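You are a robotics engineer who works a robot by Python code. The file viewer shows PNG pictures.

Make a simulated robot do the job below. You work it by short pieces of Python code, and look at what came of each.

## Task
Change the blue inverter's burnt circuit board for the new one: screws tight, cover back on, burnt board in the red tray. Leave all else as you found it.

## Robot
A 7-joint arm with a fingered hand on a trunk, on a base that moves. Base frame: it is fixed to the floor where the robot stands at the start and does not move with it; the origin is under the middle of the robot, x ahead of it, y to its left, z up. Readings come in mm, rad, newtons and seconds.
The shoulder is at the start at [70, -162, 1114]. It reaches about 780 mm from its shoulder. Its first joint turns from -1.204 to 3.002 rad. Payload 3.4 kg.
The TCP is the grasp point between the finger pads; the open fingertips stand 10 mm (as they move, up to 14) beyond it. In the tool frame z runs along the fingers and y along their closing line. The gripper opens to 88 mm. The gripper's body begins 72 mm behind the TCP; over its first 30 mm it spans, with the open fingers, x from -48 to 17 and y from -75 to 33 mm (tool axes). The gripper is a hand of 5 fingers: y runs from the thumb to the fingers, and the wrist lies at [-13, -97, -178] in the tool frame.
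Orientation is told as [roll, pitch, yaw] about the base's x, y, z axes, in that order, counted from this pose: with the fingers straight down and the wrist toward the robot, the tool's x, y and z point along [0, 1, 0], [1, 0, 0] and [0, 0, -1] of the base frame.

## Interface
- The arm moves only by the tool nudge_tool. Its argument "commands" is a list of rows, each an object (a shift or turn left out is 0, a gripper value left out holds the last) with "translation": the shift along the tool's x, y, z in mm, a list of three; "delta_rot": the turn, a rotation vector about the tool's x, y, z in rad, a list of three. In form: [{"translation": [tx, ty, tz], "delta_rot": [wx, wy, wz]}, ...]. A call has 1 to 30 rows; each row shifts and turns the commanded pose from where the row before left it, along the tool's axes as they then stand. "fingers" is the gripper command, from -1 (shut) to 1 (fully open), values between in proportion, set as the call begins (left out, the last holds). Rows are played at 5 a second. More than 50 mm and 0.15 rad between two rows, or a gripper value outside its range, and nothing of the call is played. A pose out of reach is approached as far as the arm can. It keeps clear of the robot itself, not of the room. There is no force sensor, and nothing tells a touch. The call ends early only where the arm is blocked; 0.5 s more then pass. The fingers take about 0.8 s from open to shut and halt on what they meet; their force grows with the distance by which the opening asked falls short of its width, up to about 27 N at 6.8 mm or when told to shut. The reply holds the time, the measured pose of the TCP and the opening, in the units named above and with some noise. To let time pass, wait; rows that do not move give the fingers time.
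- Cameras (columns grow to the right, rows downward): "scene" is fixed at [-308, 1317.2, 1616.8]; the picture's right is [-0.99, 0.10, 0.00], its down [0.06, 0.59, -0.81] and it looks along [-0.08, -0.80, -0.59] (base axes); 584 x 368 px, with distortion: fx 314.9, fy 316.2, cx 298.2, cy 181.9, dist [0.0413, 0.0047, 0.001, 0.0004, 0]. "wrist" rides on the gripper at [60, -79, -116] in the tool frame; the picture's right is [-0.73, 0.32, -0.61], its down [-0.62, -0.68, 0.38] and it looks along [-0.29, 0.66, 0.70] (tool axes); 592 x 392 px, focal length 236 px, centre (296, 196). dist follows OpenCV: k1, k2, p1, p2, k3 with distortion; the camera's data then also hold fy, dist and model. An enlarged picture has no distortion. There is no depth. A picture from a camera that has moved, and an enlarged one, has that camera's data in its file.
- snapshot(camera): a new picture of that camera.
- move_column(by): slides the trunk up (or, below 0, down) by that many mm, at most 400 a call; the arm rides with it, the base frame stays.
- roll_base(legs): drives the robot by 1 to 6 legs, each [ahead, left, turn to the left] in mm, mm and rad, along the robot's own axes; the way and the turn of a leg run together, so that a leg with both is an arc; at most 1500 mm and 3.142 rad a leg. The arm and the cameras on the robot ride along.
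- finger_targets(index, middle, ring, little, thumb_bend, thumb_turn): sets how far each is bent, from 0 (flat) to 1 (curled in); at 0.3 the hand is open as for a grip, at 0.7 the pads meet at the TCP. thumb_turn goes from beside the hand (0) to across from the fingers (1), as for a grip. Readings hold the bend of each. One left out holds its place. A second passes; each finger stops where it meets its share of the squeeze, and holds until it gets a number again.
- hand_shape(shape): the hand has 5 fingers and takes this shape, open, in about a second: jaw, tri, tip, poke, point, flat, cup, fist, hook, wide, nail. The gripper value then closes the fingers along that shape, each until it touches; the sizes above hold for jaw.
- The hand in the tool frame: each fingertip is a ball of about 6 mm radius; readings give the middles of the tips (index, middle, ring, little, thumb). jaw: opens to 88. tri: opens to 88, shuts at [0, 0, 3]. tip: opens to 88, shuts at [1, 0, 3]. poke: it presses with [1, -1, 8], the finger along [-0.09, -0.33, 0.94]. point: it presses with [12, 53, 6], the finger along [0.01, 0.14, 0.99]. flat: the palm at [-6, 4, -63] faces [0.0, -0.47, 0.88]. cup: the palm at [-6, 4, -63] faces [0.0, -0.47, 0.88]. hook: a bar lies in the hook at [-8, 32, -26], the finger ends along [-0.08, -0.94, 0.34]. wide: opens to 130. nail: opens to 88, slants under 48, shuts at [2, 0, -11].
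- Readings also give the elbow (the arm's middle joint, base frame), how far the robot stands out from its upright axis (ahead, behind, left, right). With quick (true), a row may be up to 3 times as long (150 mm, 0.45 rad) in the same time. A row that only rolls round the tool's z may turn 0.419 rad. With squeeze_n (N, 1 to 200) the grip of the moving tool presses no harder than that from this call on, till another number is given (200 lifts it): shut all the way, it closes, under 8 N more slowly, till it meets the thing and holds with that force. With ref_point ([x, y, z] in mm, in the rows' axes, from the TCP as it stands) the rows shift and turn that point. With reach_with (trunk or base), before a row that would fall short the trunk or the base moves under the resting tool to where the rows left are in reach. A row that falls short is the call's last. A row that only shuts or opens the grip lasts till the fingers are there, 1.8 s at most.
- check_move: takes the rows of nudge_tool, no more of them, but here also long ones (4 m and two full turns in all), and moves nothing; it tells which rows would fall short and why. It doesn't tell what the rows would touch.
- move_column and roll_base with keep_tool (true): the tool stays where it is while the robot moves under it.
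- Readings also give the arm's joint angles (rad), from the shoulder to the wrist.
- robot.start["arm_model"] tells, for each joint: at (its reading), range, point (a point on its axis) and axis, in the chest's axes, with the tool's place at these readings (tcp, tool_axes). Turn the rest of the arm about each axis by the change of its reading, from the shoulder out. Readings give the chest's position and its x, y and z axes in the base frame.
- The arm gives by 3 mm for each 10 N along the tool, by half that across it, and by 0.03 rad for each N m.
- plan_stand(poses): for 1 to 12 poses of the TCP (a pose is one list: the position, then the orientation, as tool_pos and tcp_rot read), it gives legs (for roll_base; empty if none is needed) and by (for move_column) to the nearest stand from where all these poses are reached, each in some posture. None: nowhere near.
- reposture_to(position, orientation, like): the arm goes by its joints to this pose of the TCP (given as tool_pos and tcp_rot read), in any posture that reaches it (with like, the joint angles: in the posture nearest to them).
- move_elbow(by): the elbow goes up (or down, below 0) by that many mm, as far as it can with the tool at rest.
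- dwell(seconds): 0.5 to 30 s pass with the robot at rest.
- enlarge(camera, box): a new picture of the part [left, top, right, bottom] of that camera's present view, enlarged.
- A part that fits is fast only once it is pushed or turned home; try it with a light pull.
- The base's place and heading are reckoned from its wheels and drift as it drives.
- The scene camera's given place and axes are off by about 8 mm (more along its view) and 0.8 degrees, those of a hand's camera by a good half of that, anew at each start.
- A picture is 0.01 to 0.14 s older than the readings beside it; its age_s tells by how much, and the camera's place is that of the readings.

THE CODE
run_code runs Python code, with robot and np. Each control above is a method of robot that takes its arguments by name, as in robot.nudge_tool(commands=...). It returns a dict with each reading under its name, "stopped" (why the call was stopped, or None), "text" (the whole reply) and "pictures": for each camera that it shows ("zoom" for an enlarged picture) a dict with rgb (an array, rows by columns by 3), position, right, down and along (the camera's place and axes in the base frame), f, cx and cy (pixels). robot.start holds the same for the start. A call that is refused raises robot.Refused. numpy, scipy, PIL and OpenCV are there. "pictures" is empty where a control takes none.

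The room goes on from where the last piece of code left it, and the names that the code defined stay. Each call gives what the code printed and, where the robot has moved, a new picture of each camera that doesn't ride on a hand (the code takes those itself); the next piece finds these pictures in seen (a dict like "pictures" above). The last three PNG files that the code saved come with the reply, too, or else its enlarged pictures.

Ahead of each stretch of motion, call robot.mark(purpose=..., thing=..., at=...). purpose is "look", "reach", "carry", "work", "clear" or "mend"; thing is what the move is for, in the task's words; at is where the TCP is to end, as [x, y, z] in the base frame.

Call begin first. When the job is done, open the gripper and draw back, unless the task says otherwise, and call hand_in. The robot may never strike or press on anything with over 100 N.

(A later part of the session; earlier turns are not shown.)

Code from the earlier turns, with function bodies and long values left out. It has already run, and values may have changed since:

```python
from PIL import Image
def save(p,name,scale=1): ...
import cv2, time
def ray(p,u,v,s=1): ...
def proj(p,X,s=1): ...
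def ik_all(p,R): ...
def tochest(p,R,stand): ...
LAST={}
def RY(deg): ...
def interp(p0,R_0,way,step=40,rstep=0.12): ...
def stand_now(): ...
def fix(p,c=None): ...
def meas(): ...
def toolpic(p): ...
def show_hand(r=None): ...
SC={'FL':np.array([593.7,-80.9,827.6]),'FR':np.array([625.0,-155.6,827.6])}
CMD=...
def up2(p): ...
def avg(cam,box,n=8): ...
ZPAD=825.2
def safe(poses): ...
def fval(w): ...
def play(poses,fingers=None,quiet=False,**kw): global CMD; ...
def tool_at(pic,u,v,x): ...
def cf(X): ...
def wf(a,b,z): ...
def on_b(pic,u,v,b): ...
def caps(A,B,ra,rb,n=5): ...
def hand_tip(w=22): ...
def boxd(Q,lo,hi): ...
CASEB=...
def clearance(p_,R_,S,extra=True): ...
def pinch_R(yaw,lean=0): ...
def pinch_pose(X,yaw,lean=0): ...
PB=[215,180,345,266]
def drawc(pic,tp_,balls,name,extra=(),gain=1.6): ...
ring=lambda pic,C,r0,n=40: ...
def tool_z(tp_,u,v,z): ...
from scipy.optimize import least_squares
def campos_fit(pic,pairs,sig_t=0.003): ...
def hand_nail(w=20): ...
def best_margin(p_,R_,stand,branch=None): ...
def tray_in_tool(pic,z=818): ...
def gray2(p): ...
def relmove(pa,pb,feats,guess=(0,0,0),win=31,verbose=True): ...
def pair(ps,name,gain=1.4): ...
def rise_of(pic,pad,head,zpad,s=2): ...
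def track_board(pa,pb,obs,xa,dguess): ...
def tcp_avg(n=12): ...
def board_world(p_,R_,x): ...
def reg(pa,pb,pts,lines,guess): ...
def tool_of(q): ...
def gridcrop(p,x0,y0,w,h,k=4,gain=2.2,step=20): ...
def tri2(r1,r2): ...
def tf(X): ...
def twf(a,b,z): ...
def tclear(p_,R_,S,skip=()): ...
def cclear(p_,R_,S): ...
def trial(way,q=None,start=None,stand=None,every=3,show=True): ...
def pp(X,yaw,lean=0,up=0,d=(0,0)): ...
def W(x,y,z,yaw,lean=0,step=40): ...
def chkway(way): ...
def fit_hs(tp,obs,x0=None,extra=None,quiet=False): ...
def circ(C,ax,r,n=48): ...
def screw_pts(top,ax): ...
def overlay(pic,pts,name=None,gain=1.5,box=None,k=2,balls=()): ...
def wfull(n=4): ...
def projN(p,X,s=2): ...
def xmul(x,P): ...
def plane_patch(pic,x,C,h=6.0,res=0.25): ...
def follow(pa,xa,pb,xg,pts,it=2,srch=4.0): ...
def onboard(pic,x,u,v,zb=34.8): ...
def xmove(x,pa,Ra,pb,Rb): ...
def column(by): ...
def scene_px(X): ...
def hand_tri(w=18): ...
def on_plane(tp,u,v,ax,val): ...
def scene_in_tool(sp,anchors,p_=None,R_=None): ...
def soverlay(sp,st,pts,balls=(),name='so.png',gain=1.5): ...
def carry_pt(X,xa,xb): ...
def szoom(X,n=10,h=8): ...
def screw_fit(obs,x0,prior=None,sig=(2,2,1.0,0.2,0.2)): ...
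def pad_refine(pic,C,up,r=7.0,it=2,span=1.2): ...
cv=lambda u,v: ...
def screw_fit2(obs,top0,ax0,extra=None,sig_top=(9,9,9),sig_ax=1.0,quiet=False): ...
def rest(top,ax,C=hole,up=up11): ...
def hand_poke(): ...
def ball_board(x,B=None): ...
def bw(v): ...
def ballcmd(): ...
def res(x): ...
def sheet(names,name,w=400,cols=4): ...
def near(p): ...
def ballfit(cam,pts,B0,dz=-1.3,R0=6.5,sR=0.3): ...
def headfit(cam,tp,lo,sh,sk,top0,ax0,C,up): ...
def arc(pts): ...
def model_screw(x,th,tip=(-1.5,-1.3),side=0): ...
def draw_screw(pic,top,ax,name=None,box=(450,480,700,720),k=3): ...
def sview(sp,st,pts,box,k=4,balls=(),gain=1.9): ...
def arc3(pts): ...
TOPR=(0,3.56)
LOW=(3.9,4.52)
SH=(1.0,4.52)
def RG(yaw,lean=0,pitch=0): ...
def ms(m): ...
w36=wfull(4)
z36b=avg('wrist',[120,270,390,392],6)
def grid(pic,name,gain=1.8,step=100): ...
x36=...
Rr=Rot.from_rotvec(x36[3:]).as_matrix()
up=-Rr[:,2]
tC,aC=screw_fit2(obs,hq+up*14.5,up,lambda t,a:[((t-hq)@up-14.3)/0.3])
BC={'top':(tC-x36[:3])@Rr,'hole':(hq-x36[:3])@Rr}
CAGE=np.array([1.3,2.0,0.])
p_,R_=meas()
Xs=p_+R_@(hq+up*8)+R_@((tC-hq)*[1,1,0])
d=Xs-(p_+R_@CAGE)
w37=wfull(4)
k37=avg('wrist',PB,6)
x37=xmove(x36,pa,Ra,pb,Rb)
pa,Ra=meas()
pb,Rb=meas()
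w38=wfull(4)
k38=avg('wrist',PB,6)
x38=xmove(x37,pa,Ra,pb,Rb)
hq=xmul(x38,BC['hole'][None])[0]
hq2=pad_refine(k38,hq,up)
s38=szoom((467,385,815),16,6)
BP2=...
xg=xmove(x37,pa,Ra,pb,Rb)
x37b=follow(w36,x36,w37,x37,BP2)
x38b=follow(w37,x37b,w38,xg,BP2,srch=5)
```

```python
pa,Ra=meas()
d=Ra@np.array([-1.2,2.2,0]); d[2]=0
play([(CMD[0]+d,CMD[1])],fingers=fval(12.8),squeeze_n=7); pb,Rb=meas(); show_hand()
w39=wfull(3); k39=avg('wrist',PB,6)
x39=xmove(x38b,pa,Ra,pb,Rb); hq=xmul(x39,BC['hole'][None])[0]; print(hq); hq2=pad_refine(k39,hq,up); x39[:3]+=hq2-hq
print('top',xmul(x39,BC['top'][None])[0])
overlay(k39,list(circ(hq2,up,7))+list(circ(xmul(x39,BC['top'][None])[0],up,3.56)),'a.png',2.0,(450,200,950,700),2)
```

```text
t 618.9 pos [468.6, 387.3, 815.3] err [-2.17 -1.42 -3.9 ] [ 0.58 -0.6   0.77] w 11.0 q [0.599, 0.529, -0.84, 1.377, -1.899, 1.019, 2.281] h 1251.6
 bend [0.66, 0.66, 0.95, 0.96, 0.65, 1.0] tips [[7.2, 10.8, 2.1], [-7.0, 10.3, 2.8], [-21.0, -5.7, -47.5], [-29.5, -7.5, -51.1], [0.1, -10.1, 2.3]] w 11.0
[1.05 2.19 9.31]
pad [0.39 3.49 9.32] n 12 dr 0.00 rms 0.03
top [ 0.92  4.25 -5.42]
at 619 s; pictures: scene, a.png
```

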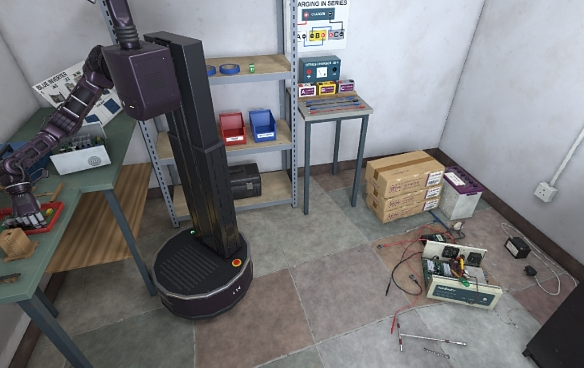

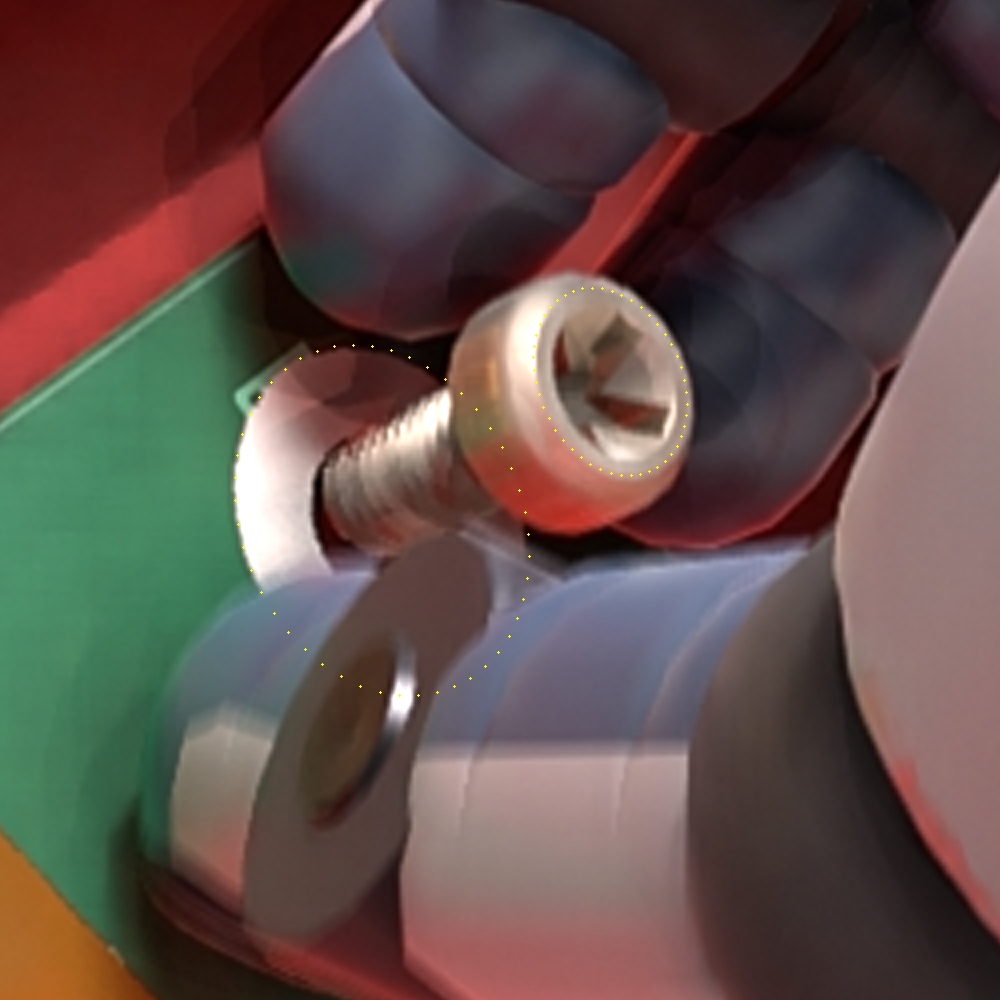

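```python
play([tuple(CMD)]*2,fingers=-1,squeeze_n=3); show_hand()
k40=avg('wrist',PB,3)
robot.mark(purpose='carry',thing='screw',at=[623.0,-153.0,836.0])
play([(CMD[0]+[0,-0.5,8],CMD[1]),(CMD[0]+[0,-1,16],CMD[1]),(CMD[0]+[0,-2,28],CMD[1]),(CMD[0]+[0,-3,44],CMD[1])]); show_hand()
k41=avg('wrist',PB,6)
a_=overlay(k40,[],None,2.0,(450,200,950,700),1); b_=overlay(k41,[],None,2.0,(450,200,950,700),1)
Image.fromarray(np.hstack([a_,b_])).resize((1500,750),Image.BICUBIC).save('a.png')
s41=szoom(meas()[0],16,6); Image.fromarray(np.clip(up2(s41)*1.5,0,255).astype(np.uint8)).save('b.png')
```

```text
t 620.2 pos [469.0, 387.6, 816.7] err [-1.77 -1.12 -2.5 ] [ 0.48 -0.52  0.66] w 0.0 q [0.599, 0.531, -0.84, 1.381, -1.899, 1.021, 2.283] h 1251.5
 bend [0.7, 0.71, 0.95, 0.96, 0.7, 1.0] tips [[7.1, 3.5, 4.3], [-7.8, 2.6, 4.1], [-21.0, -5.8, -46.8], [-29.5, -7.5, -51.1], [-0.7, -6.6, 3.0]] w 0.0
t 621.9 pos [468.6, 383.6, 859.5] err [-2.17 -2.12 -3.7 ] [ 0.48 -0.52  0.77] w 0.0 q [0.632, 0.586, -0.824, 1.524, -1.902, 1.098, 2.4] h 1251.5
 bend [0.71, 0.72, 0.99, 1.0, 0.72, 1.0] tips [[8.1, 0.0, 2.6], [-8.0, 1.5, 3.3], [-20.7, -4.5, -50.8], [-31.0, -5.7, -56.3], [0.1, -3.4, 0.0]] w 0.0
at 622 s; pictures: scene, a.png, b.png
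```

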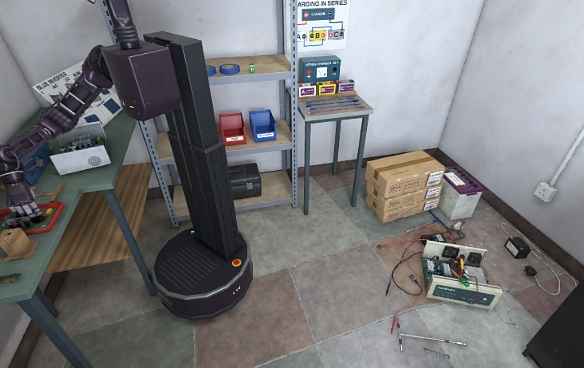

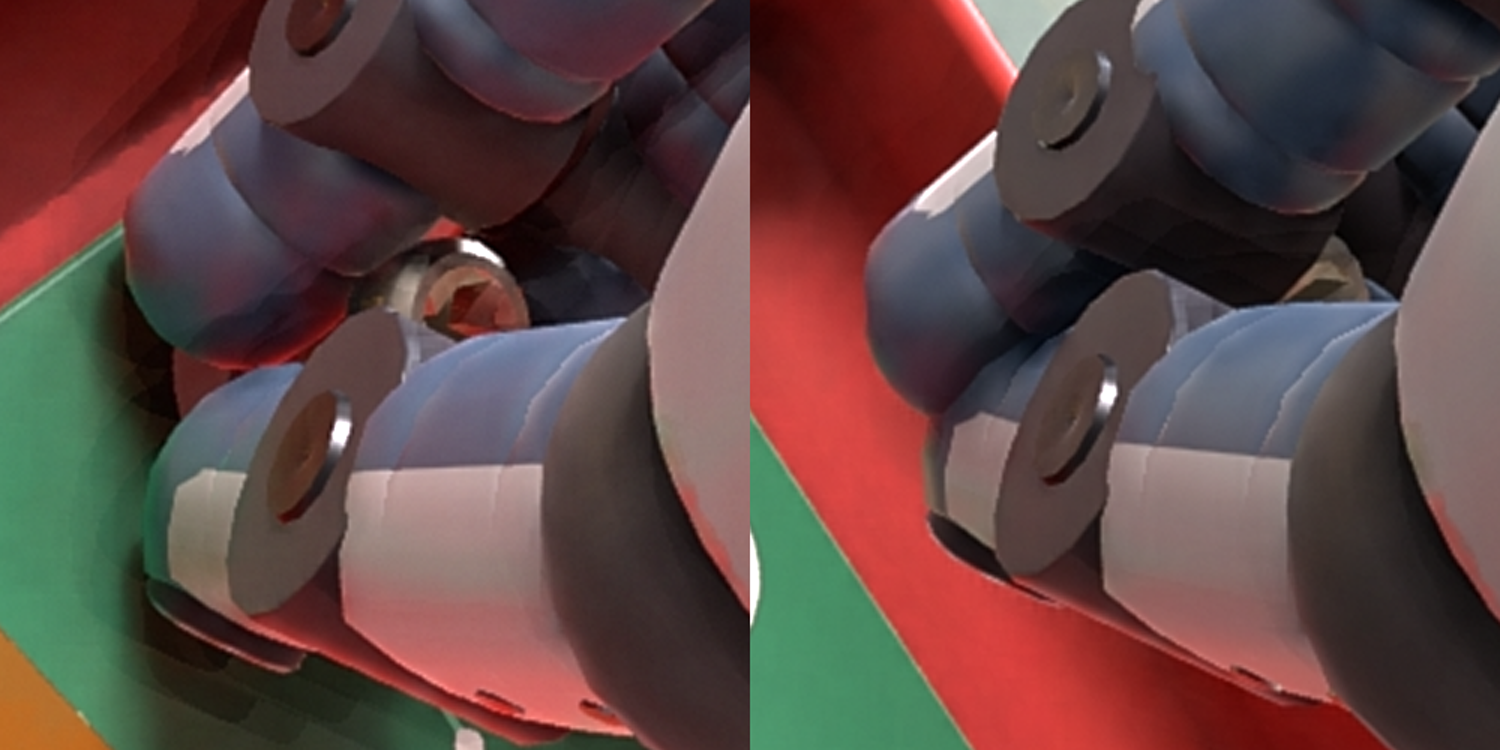

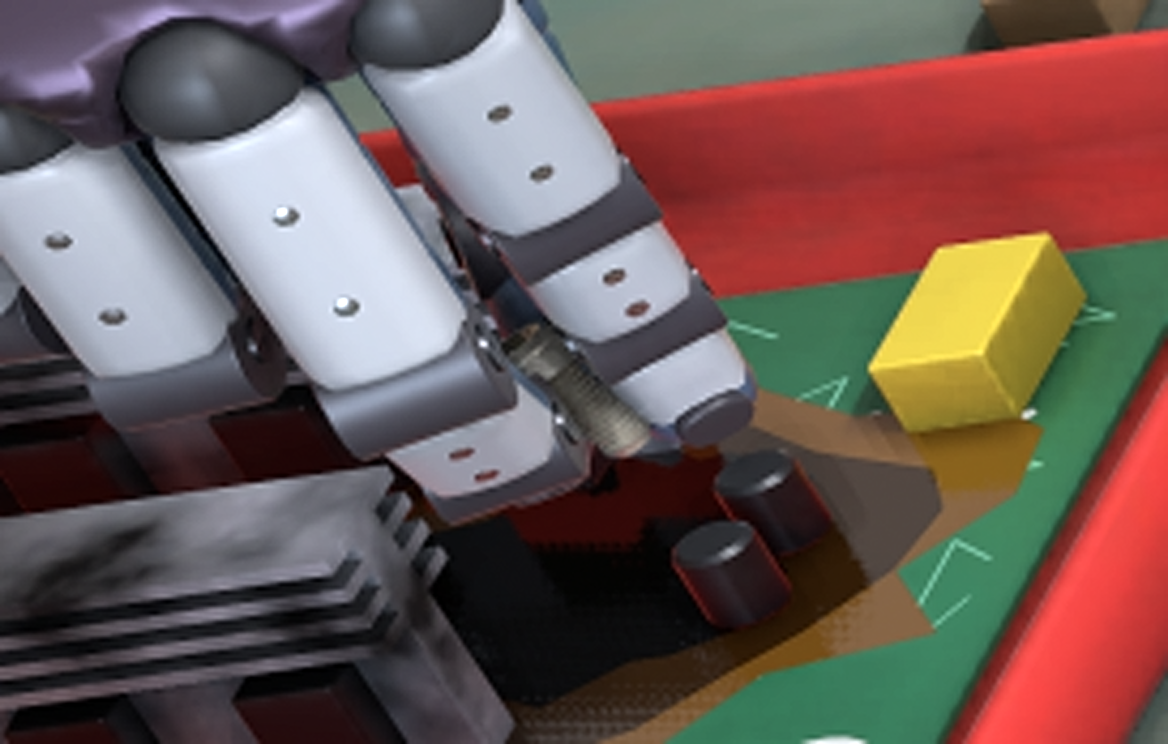

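```python
s42=szoom(meas()[0],24,5); k42=avg('wrist',[280,200,330,234],8)
st42=scene_in_tool(s42,[])
FT=np.array(LAST['fingertips']); print(FT, st42['position']/np.linalg.norm(st42['position']))
im=sview(s42,st42,[FT[0],FT[1],FT[4]],(400,250,800,560),3,[(FT[0],5.7),(FT[1],5.7),(FT[4],7.2)],1.6)
Image.fromarray(im).save('b.png'); grid(k42,'a.png',2.5)
```

```text
[[  8.1   0.    2.6]
 [ -8.    1.5   3.3]
 [-20.7  -4.5 -50.8]
 [-31.   -5.7 -56.3]
 [  0.1  -3.4   0. ]] [ 0.17  0.83 -0.52]
at 622 s; pictures: b.png, a.png
```

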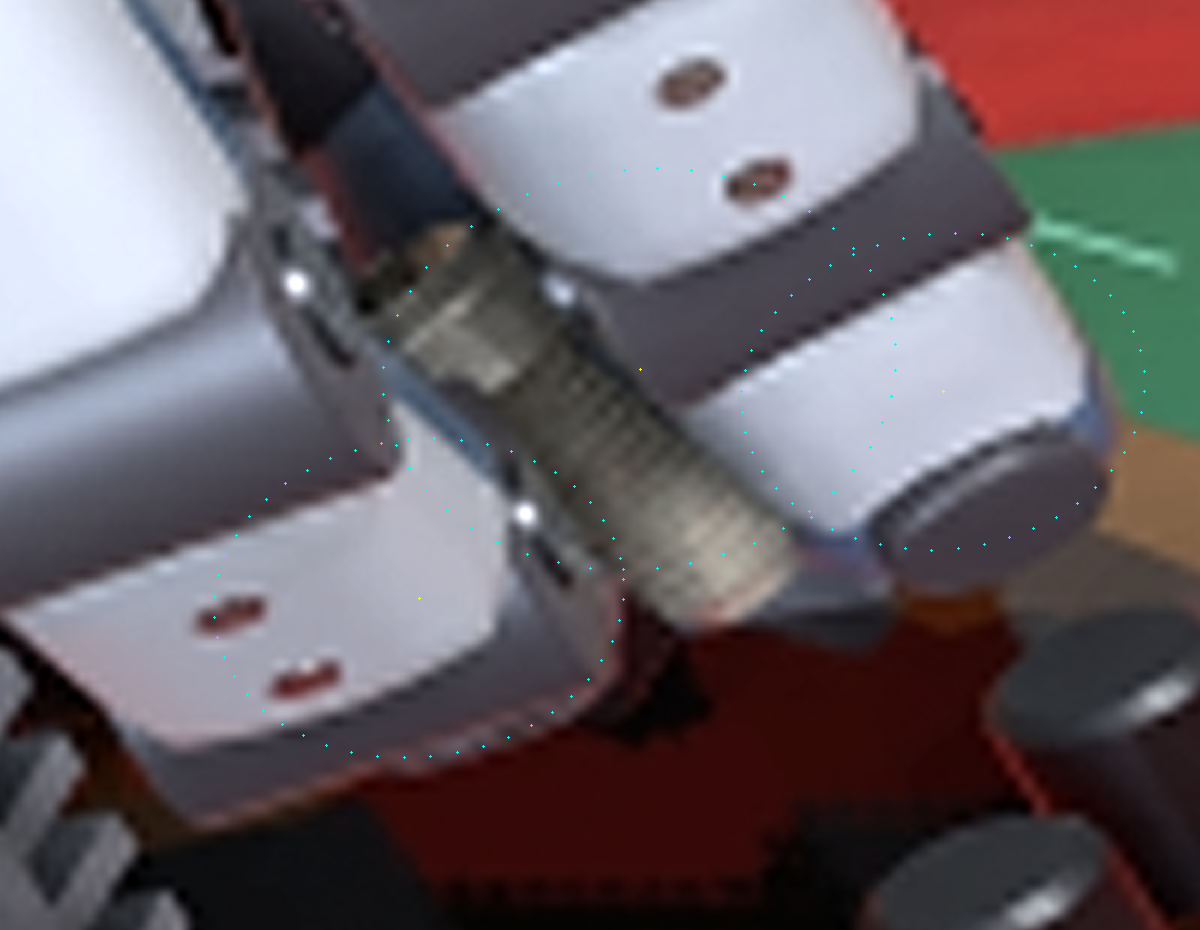

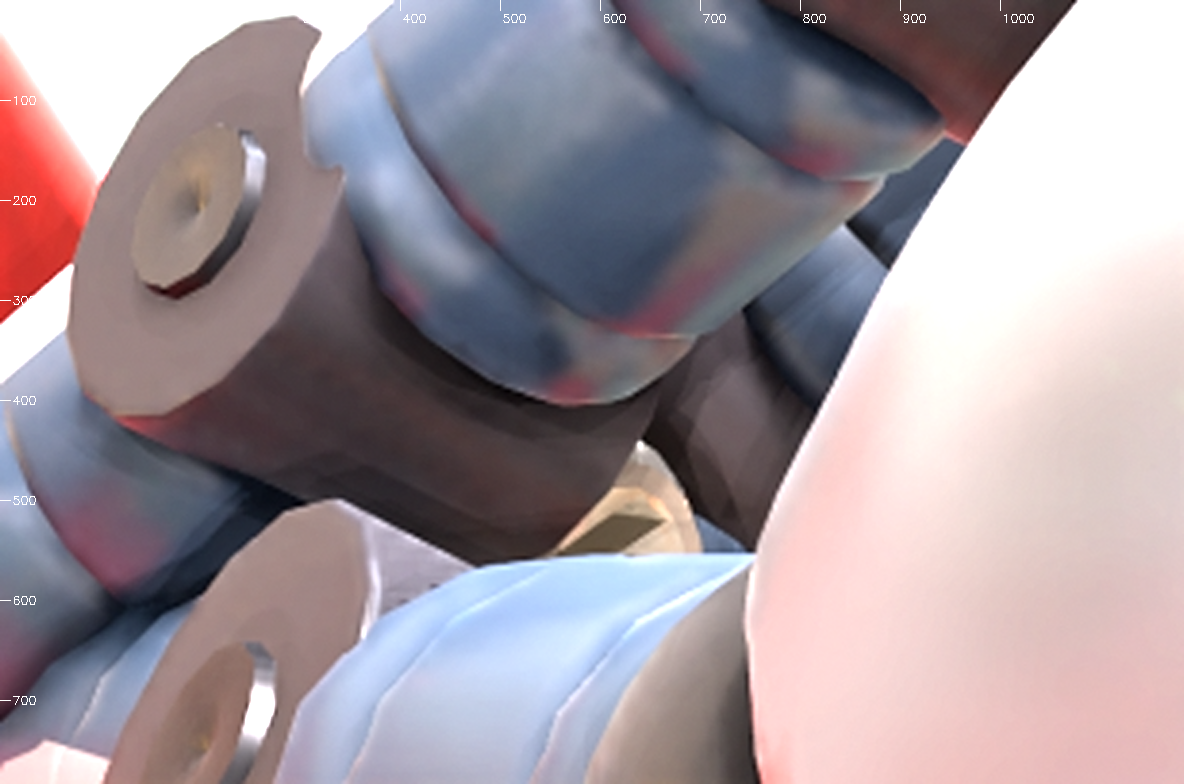

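```python
def sp_(u,v,box=(400,250),k=3): return ((u+0.5)/k-0.5+box[0],(v+0.5)/k-0.5+box[1])
tk=toolpic(k42)
def joint_fit(sobs,wobs,st,top0,ax0,sh0=(0,0,0),ssh=1.5):
    vd=np.array(st['position'])/np.linalg.norm(st['position']); e1=np.cross(vd,[0,0,1]); e1/=np.linalg.norm(e1); e2=np.cross(vd,e1)
    ax0=np.array(ax0,float)/np.linalg.norm(ax0); a=np.cross(ax0,[0.3,1,0.1]); a/=np.linalg.norm(a); b=np.cross(ax0,a)
    def un(x):
        ax=ax0+a*x[3]+b*x[4]; q=dict(st); q['position']=np.array(st['position'])+np.array(sh0)+e1*x[5]+e2*x[6]; return x[:3],ax/np.linalg.norm(ax),q
    def one(cam,kind,px,s_,top,ax):
        if kind=='shank':
            oo,d=ray(cam,*px,2); n=np.cross(d,ax); n/=np.linalg.norm(n); return [(abs((oo-top)@n)-2.5)/s_]
        sc=np.linalg.norm(top-np.array(cam['position']))/(2*cam['f'])
        if kind[1]==0: return list((proj(cam,top-ax*kind[0],2)-np.array(px))*sc/s_)
        C=projN(cam,circ(top-ax*kind[0],ax,kind[1],240)); dd=np.linalg.norm(C-np.array(px),axis=1); i=dd.argmin(); t=C[(i+1)%240]-C[i-1]; t/=np.linalg.norm(t); e=np.array(px)-C[i]; return [(e[0]*t[1]-e[1]*t[0])*sc/s_]
    def res(x):
        top,ax,q=un(x); o=[]
        for k_,px,s_ in sobs: o+=one(q,k_,px,s_,top,ax)
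        for cam,k_,px,s_ in wobs: o+=one(cam,k_,px,s_,top,ax)
        return np.r_[o,x[5:]/ssh,(x[:3]-top0)/9]
    s=least_squares(res,np.r_[top0,0,0,0,0]); top,ax,q=un(s.x); print('top',top,'ax',ax,'tip',top-ax*15.78,'shift',s.x[5:],'res',s.fun.round(1)); return top,ax,q
sobs=[('shank',sp_(*p),0.15) for p in [(575,345),(680,430),(785,535),(500,415),(590,520),(660,612)]]+[((15.78,0),sp_(742,592),0.3),((0,0),sp_(418,268),0.4),(LOW,sp_(495,392),0.2),(LOW,sp_(555,335),0.2)]
wobs=[(tk,(0,2.9),p,0.1) for p in [(592,497),(620,488),(652,497),(677,535)]]+[(tk,TOPR,p,0.15) for p in [(640,462),(680,500),(697,545)]]
t42,a42,q42=joint_fit(sobs,wobs,st42,np.array([0,5,-9.]),[0,-0.1,-1])
im=sview(s42,q42,screw_pts(t42,a42),(400,250,800,560),3,[(FT[0]+[1.3,0,-1.3],5.7),(FT[1]+[1.3,0,-1.3],5.7)],1.6); Image.fromarray(im).save('b.png')
overlay(k42,screw_pts(t42,a42),'a.png',2.0,None,1)
```

```text
top [ -2.03   2.58 -10.29] ax [-0.34 -0.65 -0.69] tip [ 3.26 12.75  0.54] shift [ 0.64 -0.46] res [-5.8 -3.1 -3.2 -6.9 -4.7 -1.4  0.8 -0.1 -0.3 -0.6  1.8 -1.8  1.4 -0.3 -0.5  0.  -1.5  0.9  0.5  0.4 -0.3 -0.2 -0.3 -0.1]
at 622 s; pictures: b.png, a.png
```

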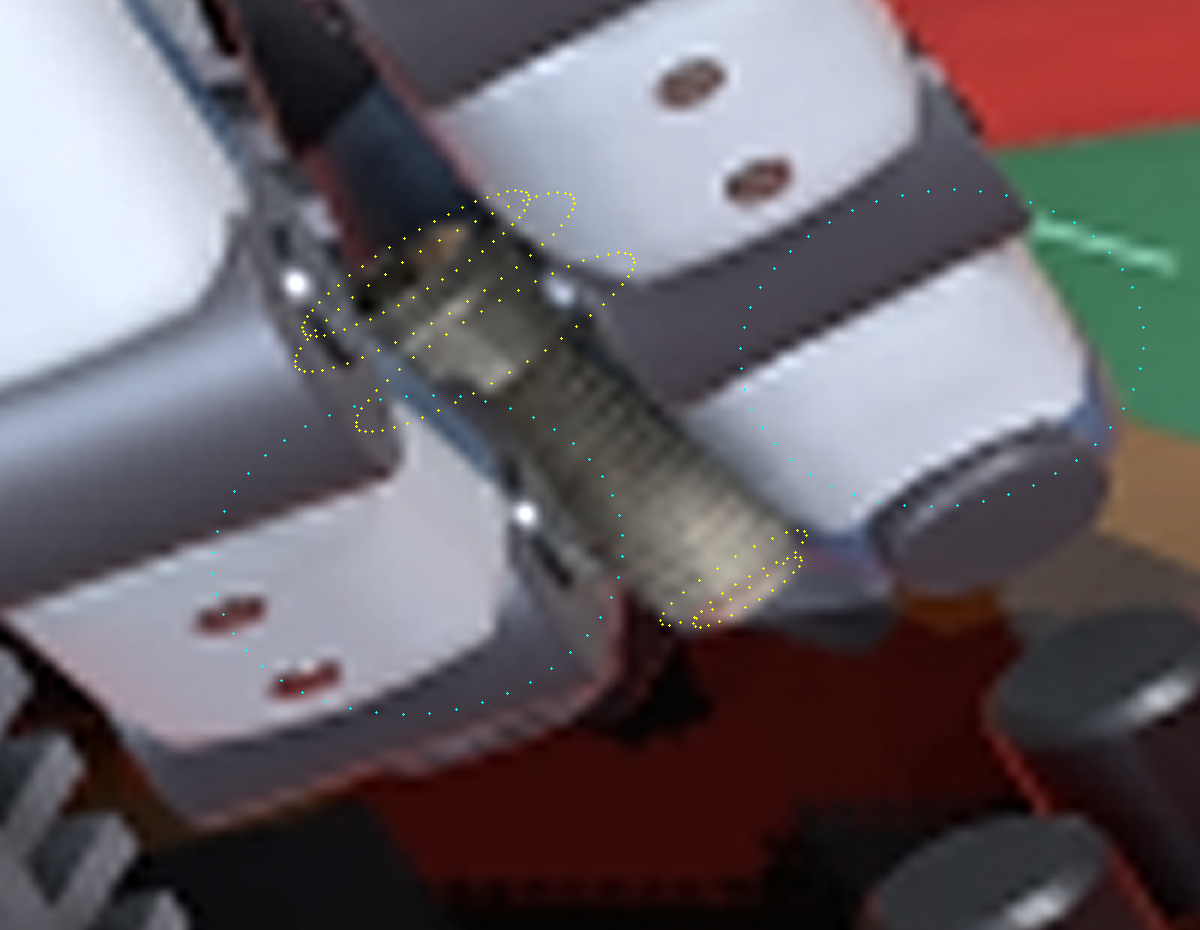

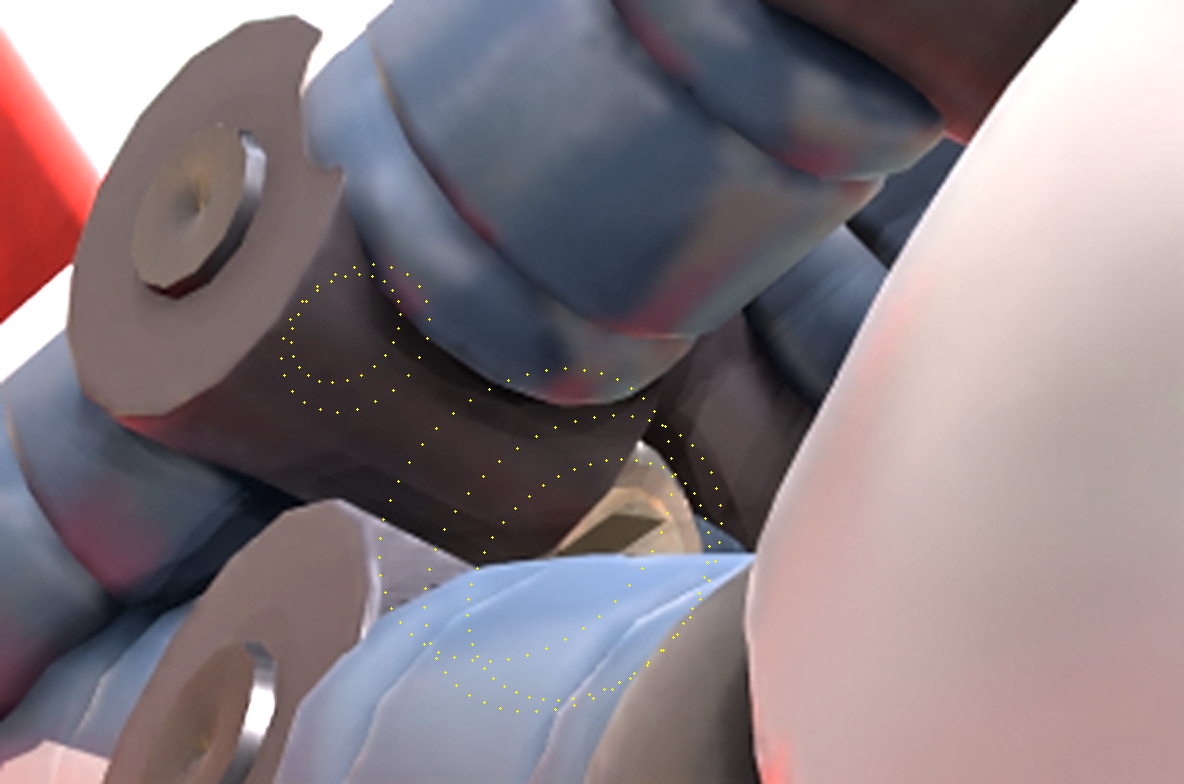

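```python
CASEB['scap']=((-122,22,825),(-108,48,838))
NPIN=np.array([1.5,0,-7.5]); SN=hand_nail(8)
XN=np.r_[SC['NL'][:2],ZPAD+6.5]
for lean in (25,45,55,65,75):
  for yaw in range(60,200,10):
    R2=RG(yaw,lean,0); p2=XN-R2@NPIN; c=[c for c in clearance(p2,R2,SN) if c[1]!='board']
    if c[0][0]>0:
        m=ik_all(*tochest(p2,R2,stand_now()))[1]; print(lean,yaw,c[:3],ms(m)[:60],'%.2f'%m.max())
```

```text
45 130 [(2.4, 'scap'), (3.4, 'relay2'), (7.8, 'panelo')] ...............bbbb......................................... 0.21
55 120 [(0.7, 'relay2'), (4.1, 'tabN'), (8.9, 'scap')] ...............bbbbbb....................................... 0.17
55 130 [(3.5, 'scap'), (5.0, 'relay2'), (7.6, 'tabN')] ..............##bb.......................................... 0.12
65 120 [(0.8, 'bench'), (1.4, 'relay2'), (3.0, 'tabN')] .............######b........................................ 0.17
65 130 [(0.8, 'bench'), (4.4, 'scap'), (6.9, 'tabN')] .#........bb###............................................. 0.10
at 622 s; pictures: none, as the robot has not moved
```

```python
s43=avg('scene',[0,150,135,240],6); st=fix(s43)
im=np.ascontiguousarray(np.clip(up2(s43)*1.3,0,255).astype(np.uint8))
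for x in range(400,701,50):
    for y in range(50,301,50):
        u,v=proj(st,np.array([x,y,800.]),2)
        if 0<u<im.shape[1]: cv2.circle(im,(int(u),int(v)),3,(255,255,0),-1); cv2.putText(im,f'{x},{y}',(int(u)+3,int(v)-3),0,0.4,(255,255,0),1)
Image.fromarray(im).save('a.png'); print(LAST['time_s'])
for yaw in range(-40,240,20):
    for X in ([450,125,808.],[520,110,808.]):
        m=ik_all(*tochest(np.array(X),RY(yaw),stand_now()))[1]; print(yaw,X,ms(m)[:50],end='  ')
    print()
```

```text
621.9
-40 [450, 125, 808.0] ..................................................  -40 [520, 110, 808.0] ..................................................  
-20 [450, 125, 808.0] .......................................##.........  -20 [520, 110, 808.0] .....................................####.........  
0 [450, 125, 808.0] ................................########..........  0 [520, 110, 808.0] .........aaaaa............aaaaaaaaaaaaaa..........  
20 [450, 125, 808.0] .............aaaaaaaaaaaaaaaaaaaaaaaaaa...........  20 [520, 110, 808.0] ........aaaaaaaaaaaaaaaaaaaaaaaaaaaaaaaa..........  
40 [450, 125, 808.0] ........aaaaaaaaaaaaaaaaaaaaaaaaaaa###............  40 [520, 110, 808.0] ........aaaaaaaaaaaaaa####aaaa########............  
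60 [450, 125, 808.0] .......###aaaaaaaaa###aaaa#########...............  60 [520, 110, 808.0] ........#aaaaaa####aaaaa#########.................  
80 [450, 125, 808.0] ........##aaa###aaa############...................  80 [520, 110, 808.0] ........##a#aa################....................  
100 [450, 125, 808.0] ........#aa#################......................  100 [520, 110, 808.0] ........b##################.......................  
120 [450, 125, 808.0] ........#################.........................  120 [520, 110, 808.0] ........b###############..........................  
140 [450, 125, 808.0] .........##############...........................  140 [520, 110, 808.0] ........##############............................  
160 [450, 125, 808.0] .........###########..............................  160 [520, 110, 808.0] ........###########...............................  
180 [450, 125, 808.0] .........#########................................  180 [520, 110, 808.0] ........########..................................  
200 [450, 125, 808.0] .........#######..................................  200 [520, 110, 808.0] ........######....................................  
220 [450, 125, 808.0] .........######...................................  220 [520, 110, 808.0] ........#####.....................................
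at 622 s; pictures: a.png
```

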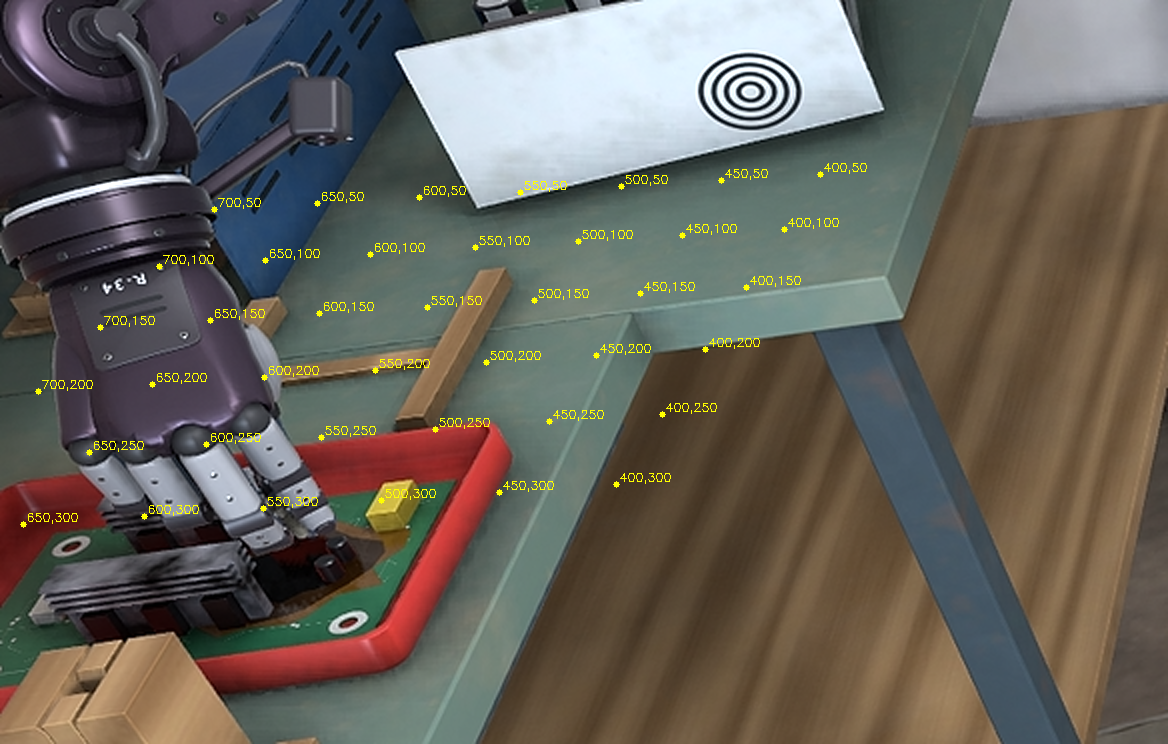

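```python
RD=RY(146); pD=np.array([578,146,811.5])
print(clearance(pD,RD,hand_tri(28))[:5])
robot.mark(purpose='mend',thing='screw',at=[578.0,146.0,812.0])
ED=np.array([0,0,5.])
way=[(CMD[0]+[10,-25,20],RY(120),25),(np.array([545,230,875.]),RY(136),30),(pD+ED+[-3,8,35],RD,25),(pD+ED+[0,0,8],RD,14)]
P=interp(*CMD,way); safe(P)
for p2,R2 in P[:5]: print(tclear(p2-[0,0,5],R2,hand_tri(0))[:1],end='')
play(P); show_hand()
s44=szoom(meas()[0],16,5); Image.fromarray(np.clip(up2(s44)*1.6,0,255).astype(np.uint8)).save('b.png')
k44=avg('wrist',PB,4); save(k44,'a.png',2)
```

```text
[(2.5, 'bench'), (15.5, 'cover'), (38.2, 'lpanel'), (53.9, 'handle'), (57.5, 'trafo')]
[(25.0, 'hs1')][(31.4, 'hs1')][(27.1, 'hs2')][(23.6, 'hs2')][(31.4, 'hs2')]t 625.4 pos [578.0, 144.6, 818.6] err [ 0.  -1.4 -5.9] [ 0.46 -0.45  0.56] w 0.0 q [0.641, 1.045, -1.042, 1.197, -1.192, 1.269, 1.225] h 1248.4
 bend [0.71, 0.72, 0.99, 1.0, 0.72, 1.0] tips [[8.1, 0.0, 2.6], [-8.2, 1.5, 1.2], [-20.7, -4.5, -50.8], [-31.0, -5.7, -56.3], [0.1, -3.4, 0.0]] w 0.0
at 625 s; pictures: scene, b.png, a.png
```

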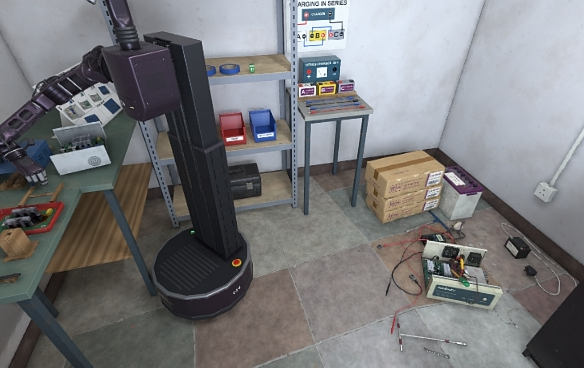

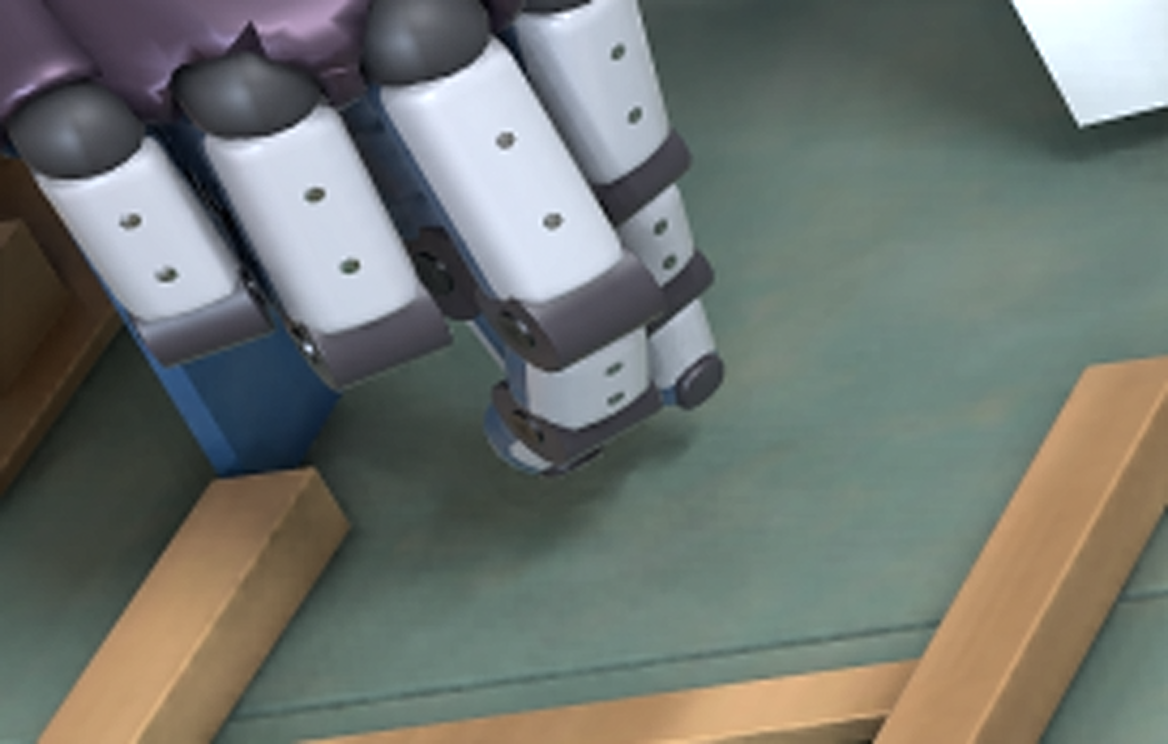

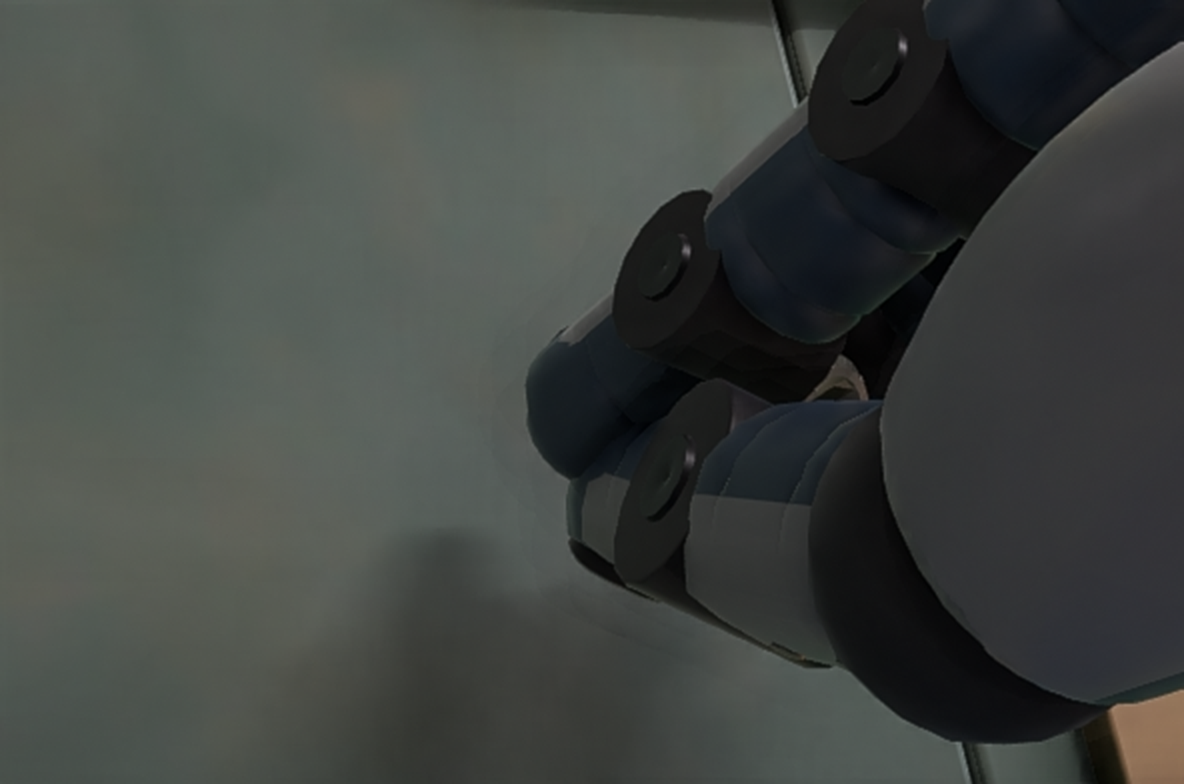

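```python
play([(CMD[0]+[0,0,-7],CMD[1])])
play([tuple(CMD)]*3,fingers=fval(4),squeeze_n=7); show_hand()
s45=szoom(meas()[0],16,5); Image.fromarray(np.clip(up2(s45)*1.6,0,255).astype(np.uint8)).save('b.png')
k45=avg('wrist',[262,195,334,243],8); grid(k45,'a.png',2.8)
```

```text
t 626.1 pos [578.9, 144.9, 812.6] err [ 0.9 -1.1 -4.9] [ 0.46 -0.45  0.56] w 0.0 q [0.634, 1.035, -1.044, 1.178, -1.194, 1.262, 1.211] h 1248.4
t 632.0 pos [579.4, 144.7, 812.5] err [ 1.4 -1.3 -5. ] [ 0.46 -0.45  0.56] w 0.0 q [0.635, 1.033, -1.044, 1.175, -1.194, 1.264, 1.208] h 1248.4
 bend [0.64, 0.68, 0.95, 0.96, 0.69, 1.0] tips [[7.1, 5.7, 4.8], [-6.8, 7.7, 3.3], [-20.7, -6.3, -46.6], [-30.1, -6.8, -51.4], [0.0, -8.6, 3.5]] w 0.0
at 632 s; pictures: scene, b.png, a.png
```

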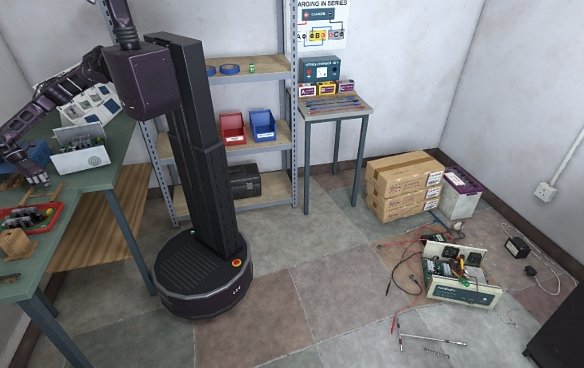

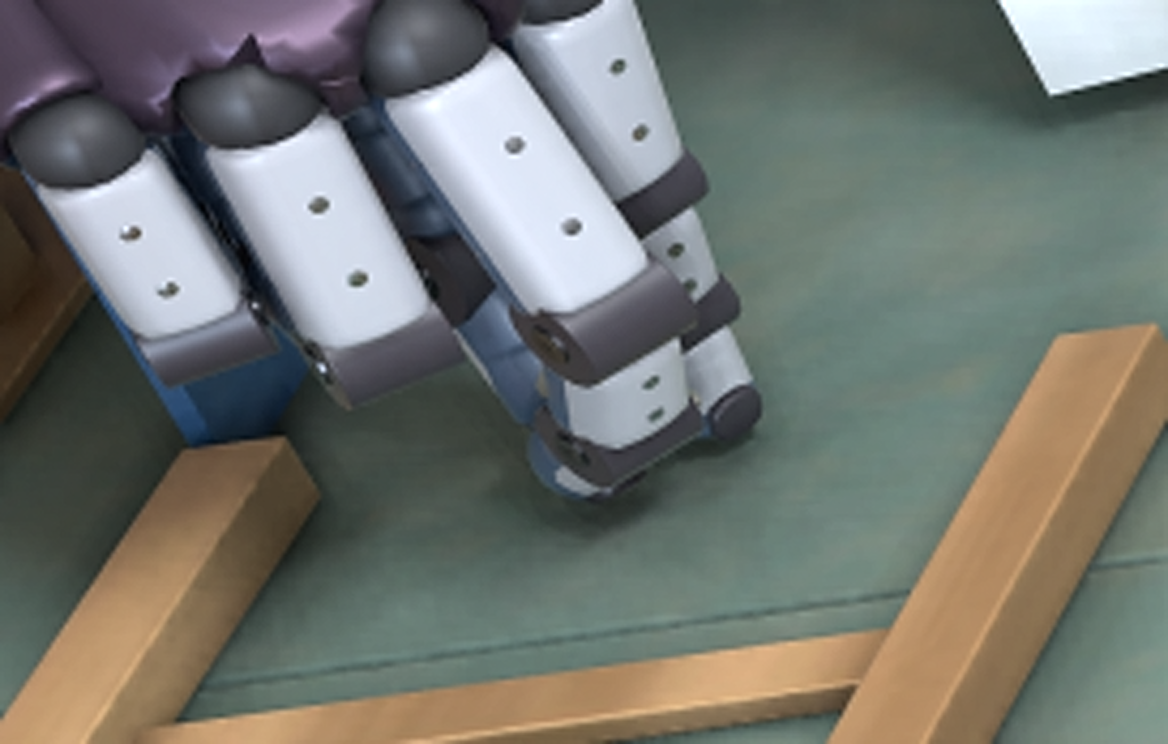

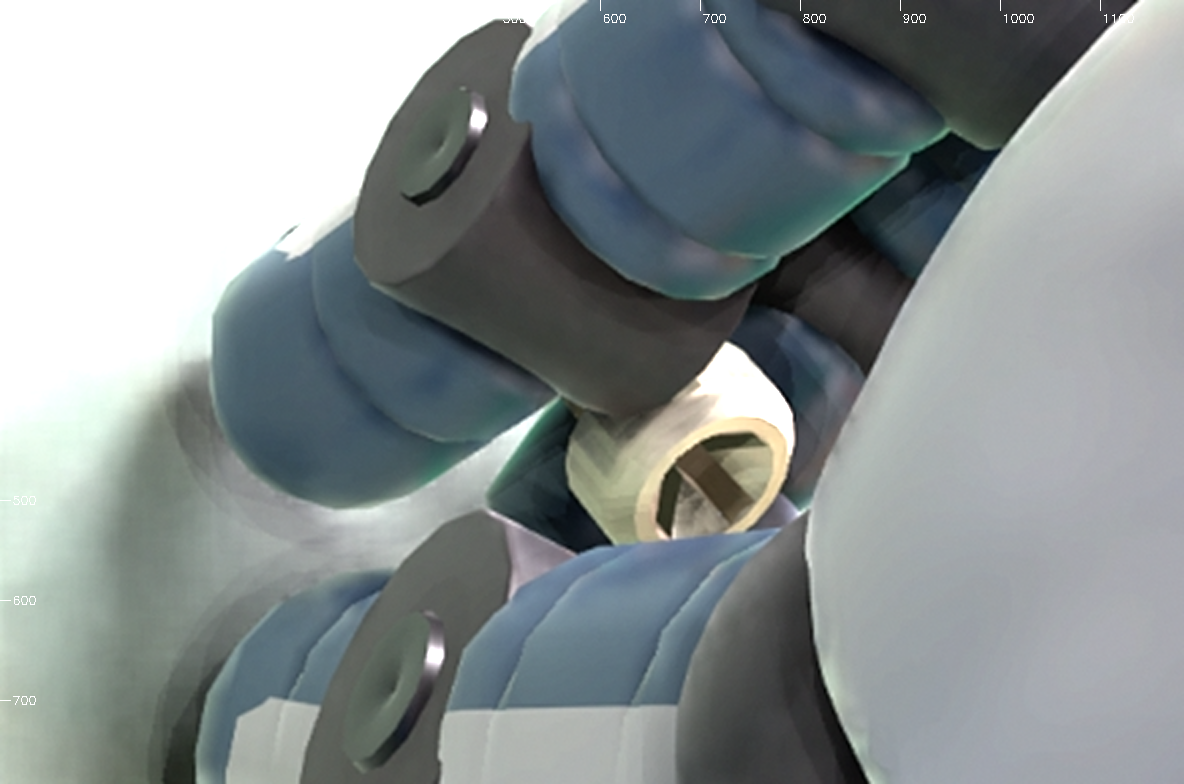

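```python
z45=avg('wrist',[292,212,322,232],10); grid(z45,'a.png',2.4)
tk=toolpic(k45)
obs=[(tk,TOPR,p,1.5) for p in [(740,418),(775,428),(790,455),(780,492),(750,527),(637,515),(650,478),(690,437)]]+[(tk,LOW,p,1.5) for p in [(567,460),(575,428),(725,342),(582,498)]]+[(tk,SH,p,2) for p in [(794,420),(610,540)]]
t45,a45=screw_fit2(obs,np.array([0,3,-7.]),[-0.2,-0.7,-0.7],sig_top=(3,9,9))
overlay(k45,screw_pts(t45,a45),'b.png',2.4,None,1)
```

```text
top [-2.67  3.56 -9.61] axis [-0.49 -0.67 -0.56] tip [ 5.   14.16 -0.79] res [-0.5  0.9 -0.3 -0.5 -0.1  1.3  0.6 -0.3 -0.7 -1.1  0.2  1.1  1.  -0.2 -0.9  0.1 -0.3 -0.3  0.2]
at 632 s; pictures: a.png, b.png
```

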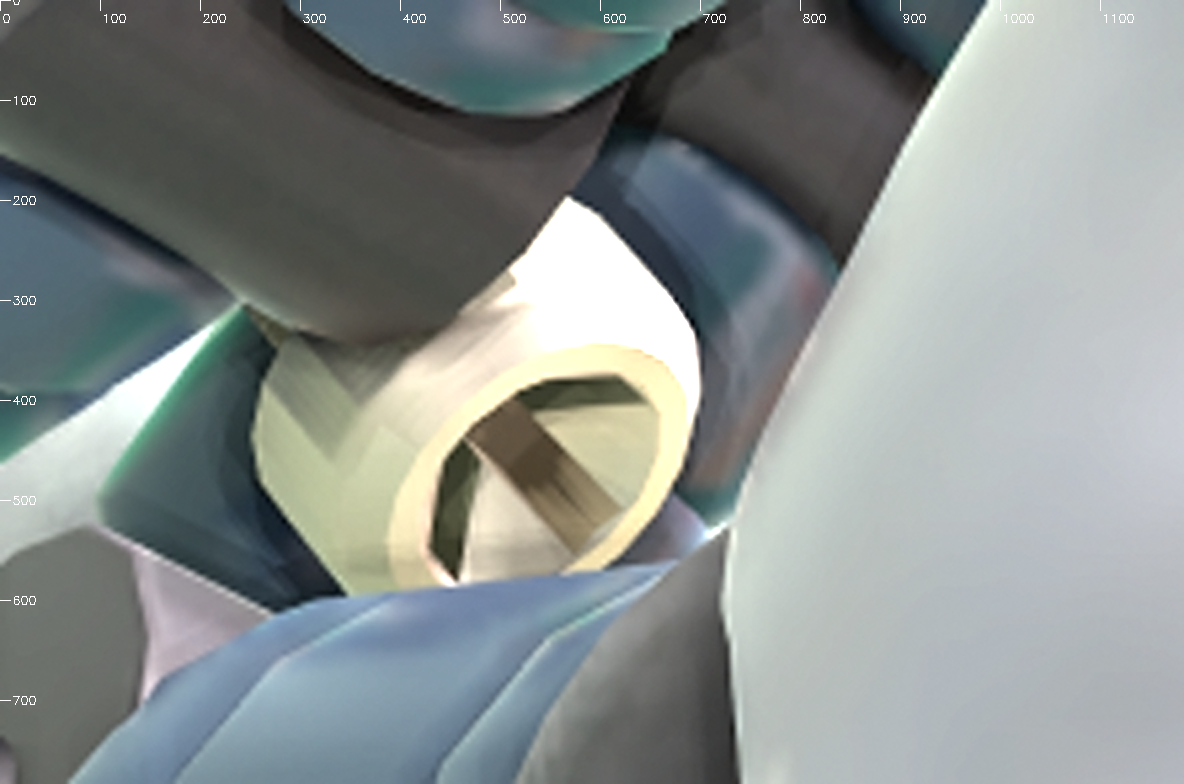

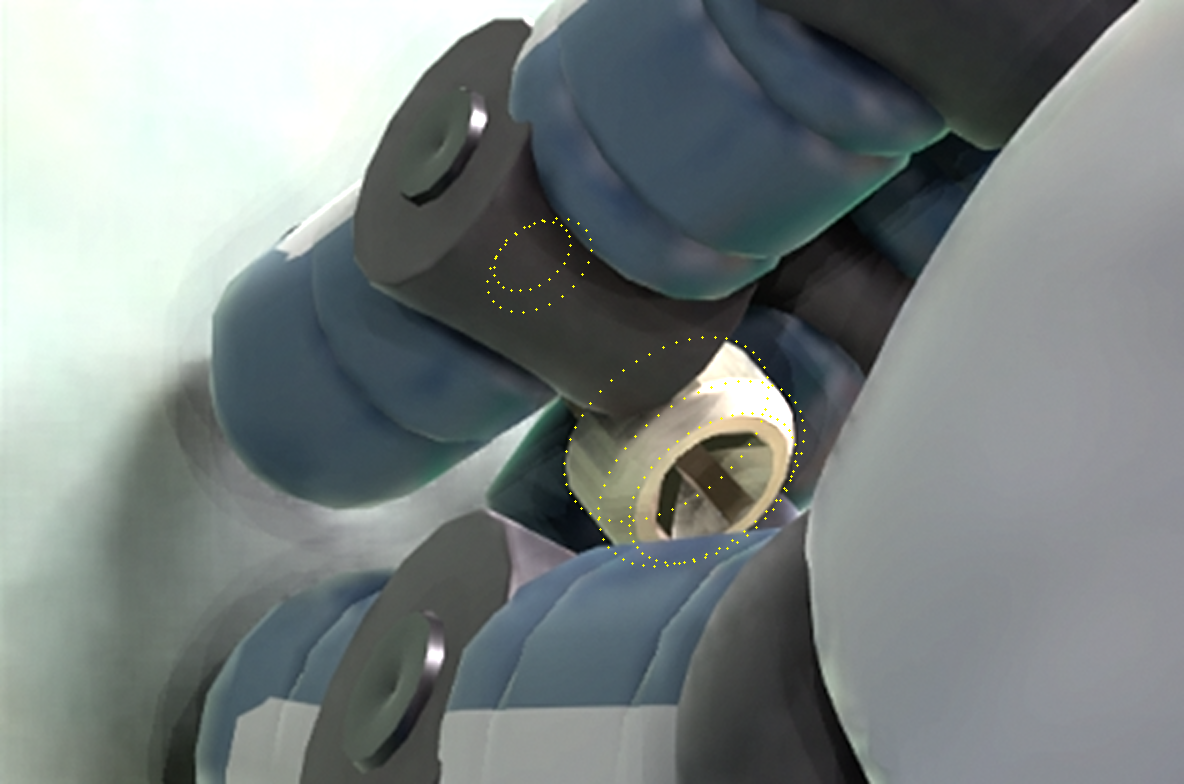

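```python
play([(CMD[0]+[1.5,-1,-1.5],CMD[1]),(CMD[0]+[4,-3,-1.5],CMD[1]),(CMD[0]+[4,-3,-1.5],CMD[1])],fingers=fval(22),squeeze_n=7); show_hand()
k46=avg('wrist',PB,6); grid(k46,'a.png',2.4)
```

```text
t 632.8 pos [582.2, 142.7, 811.7] err [ 0.2 -0.3 -4.3] [ 0.49 -0.4   0.56] w 20.7 q [0.637, 1.026, -1.042, 1.148, -1.19, 1.274, 1.189] h 1248.4
 bend [0.6, 0.6, 0.95, 0.96, 0.61, 1.0] tips [[6.8, 15.4, 2.9], [-7.4, 17.3, 2.9], [-20.7, -6.3, -46.6], [-30.1, -6.8, -51.4], [-0.2, -18.4, 3.4]] w 20.7
at 633 s; pictures: scene, a.png
```

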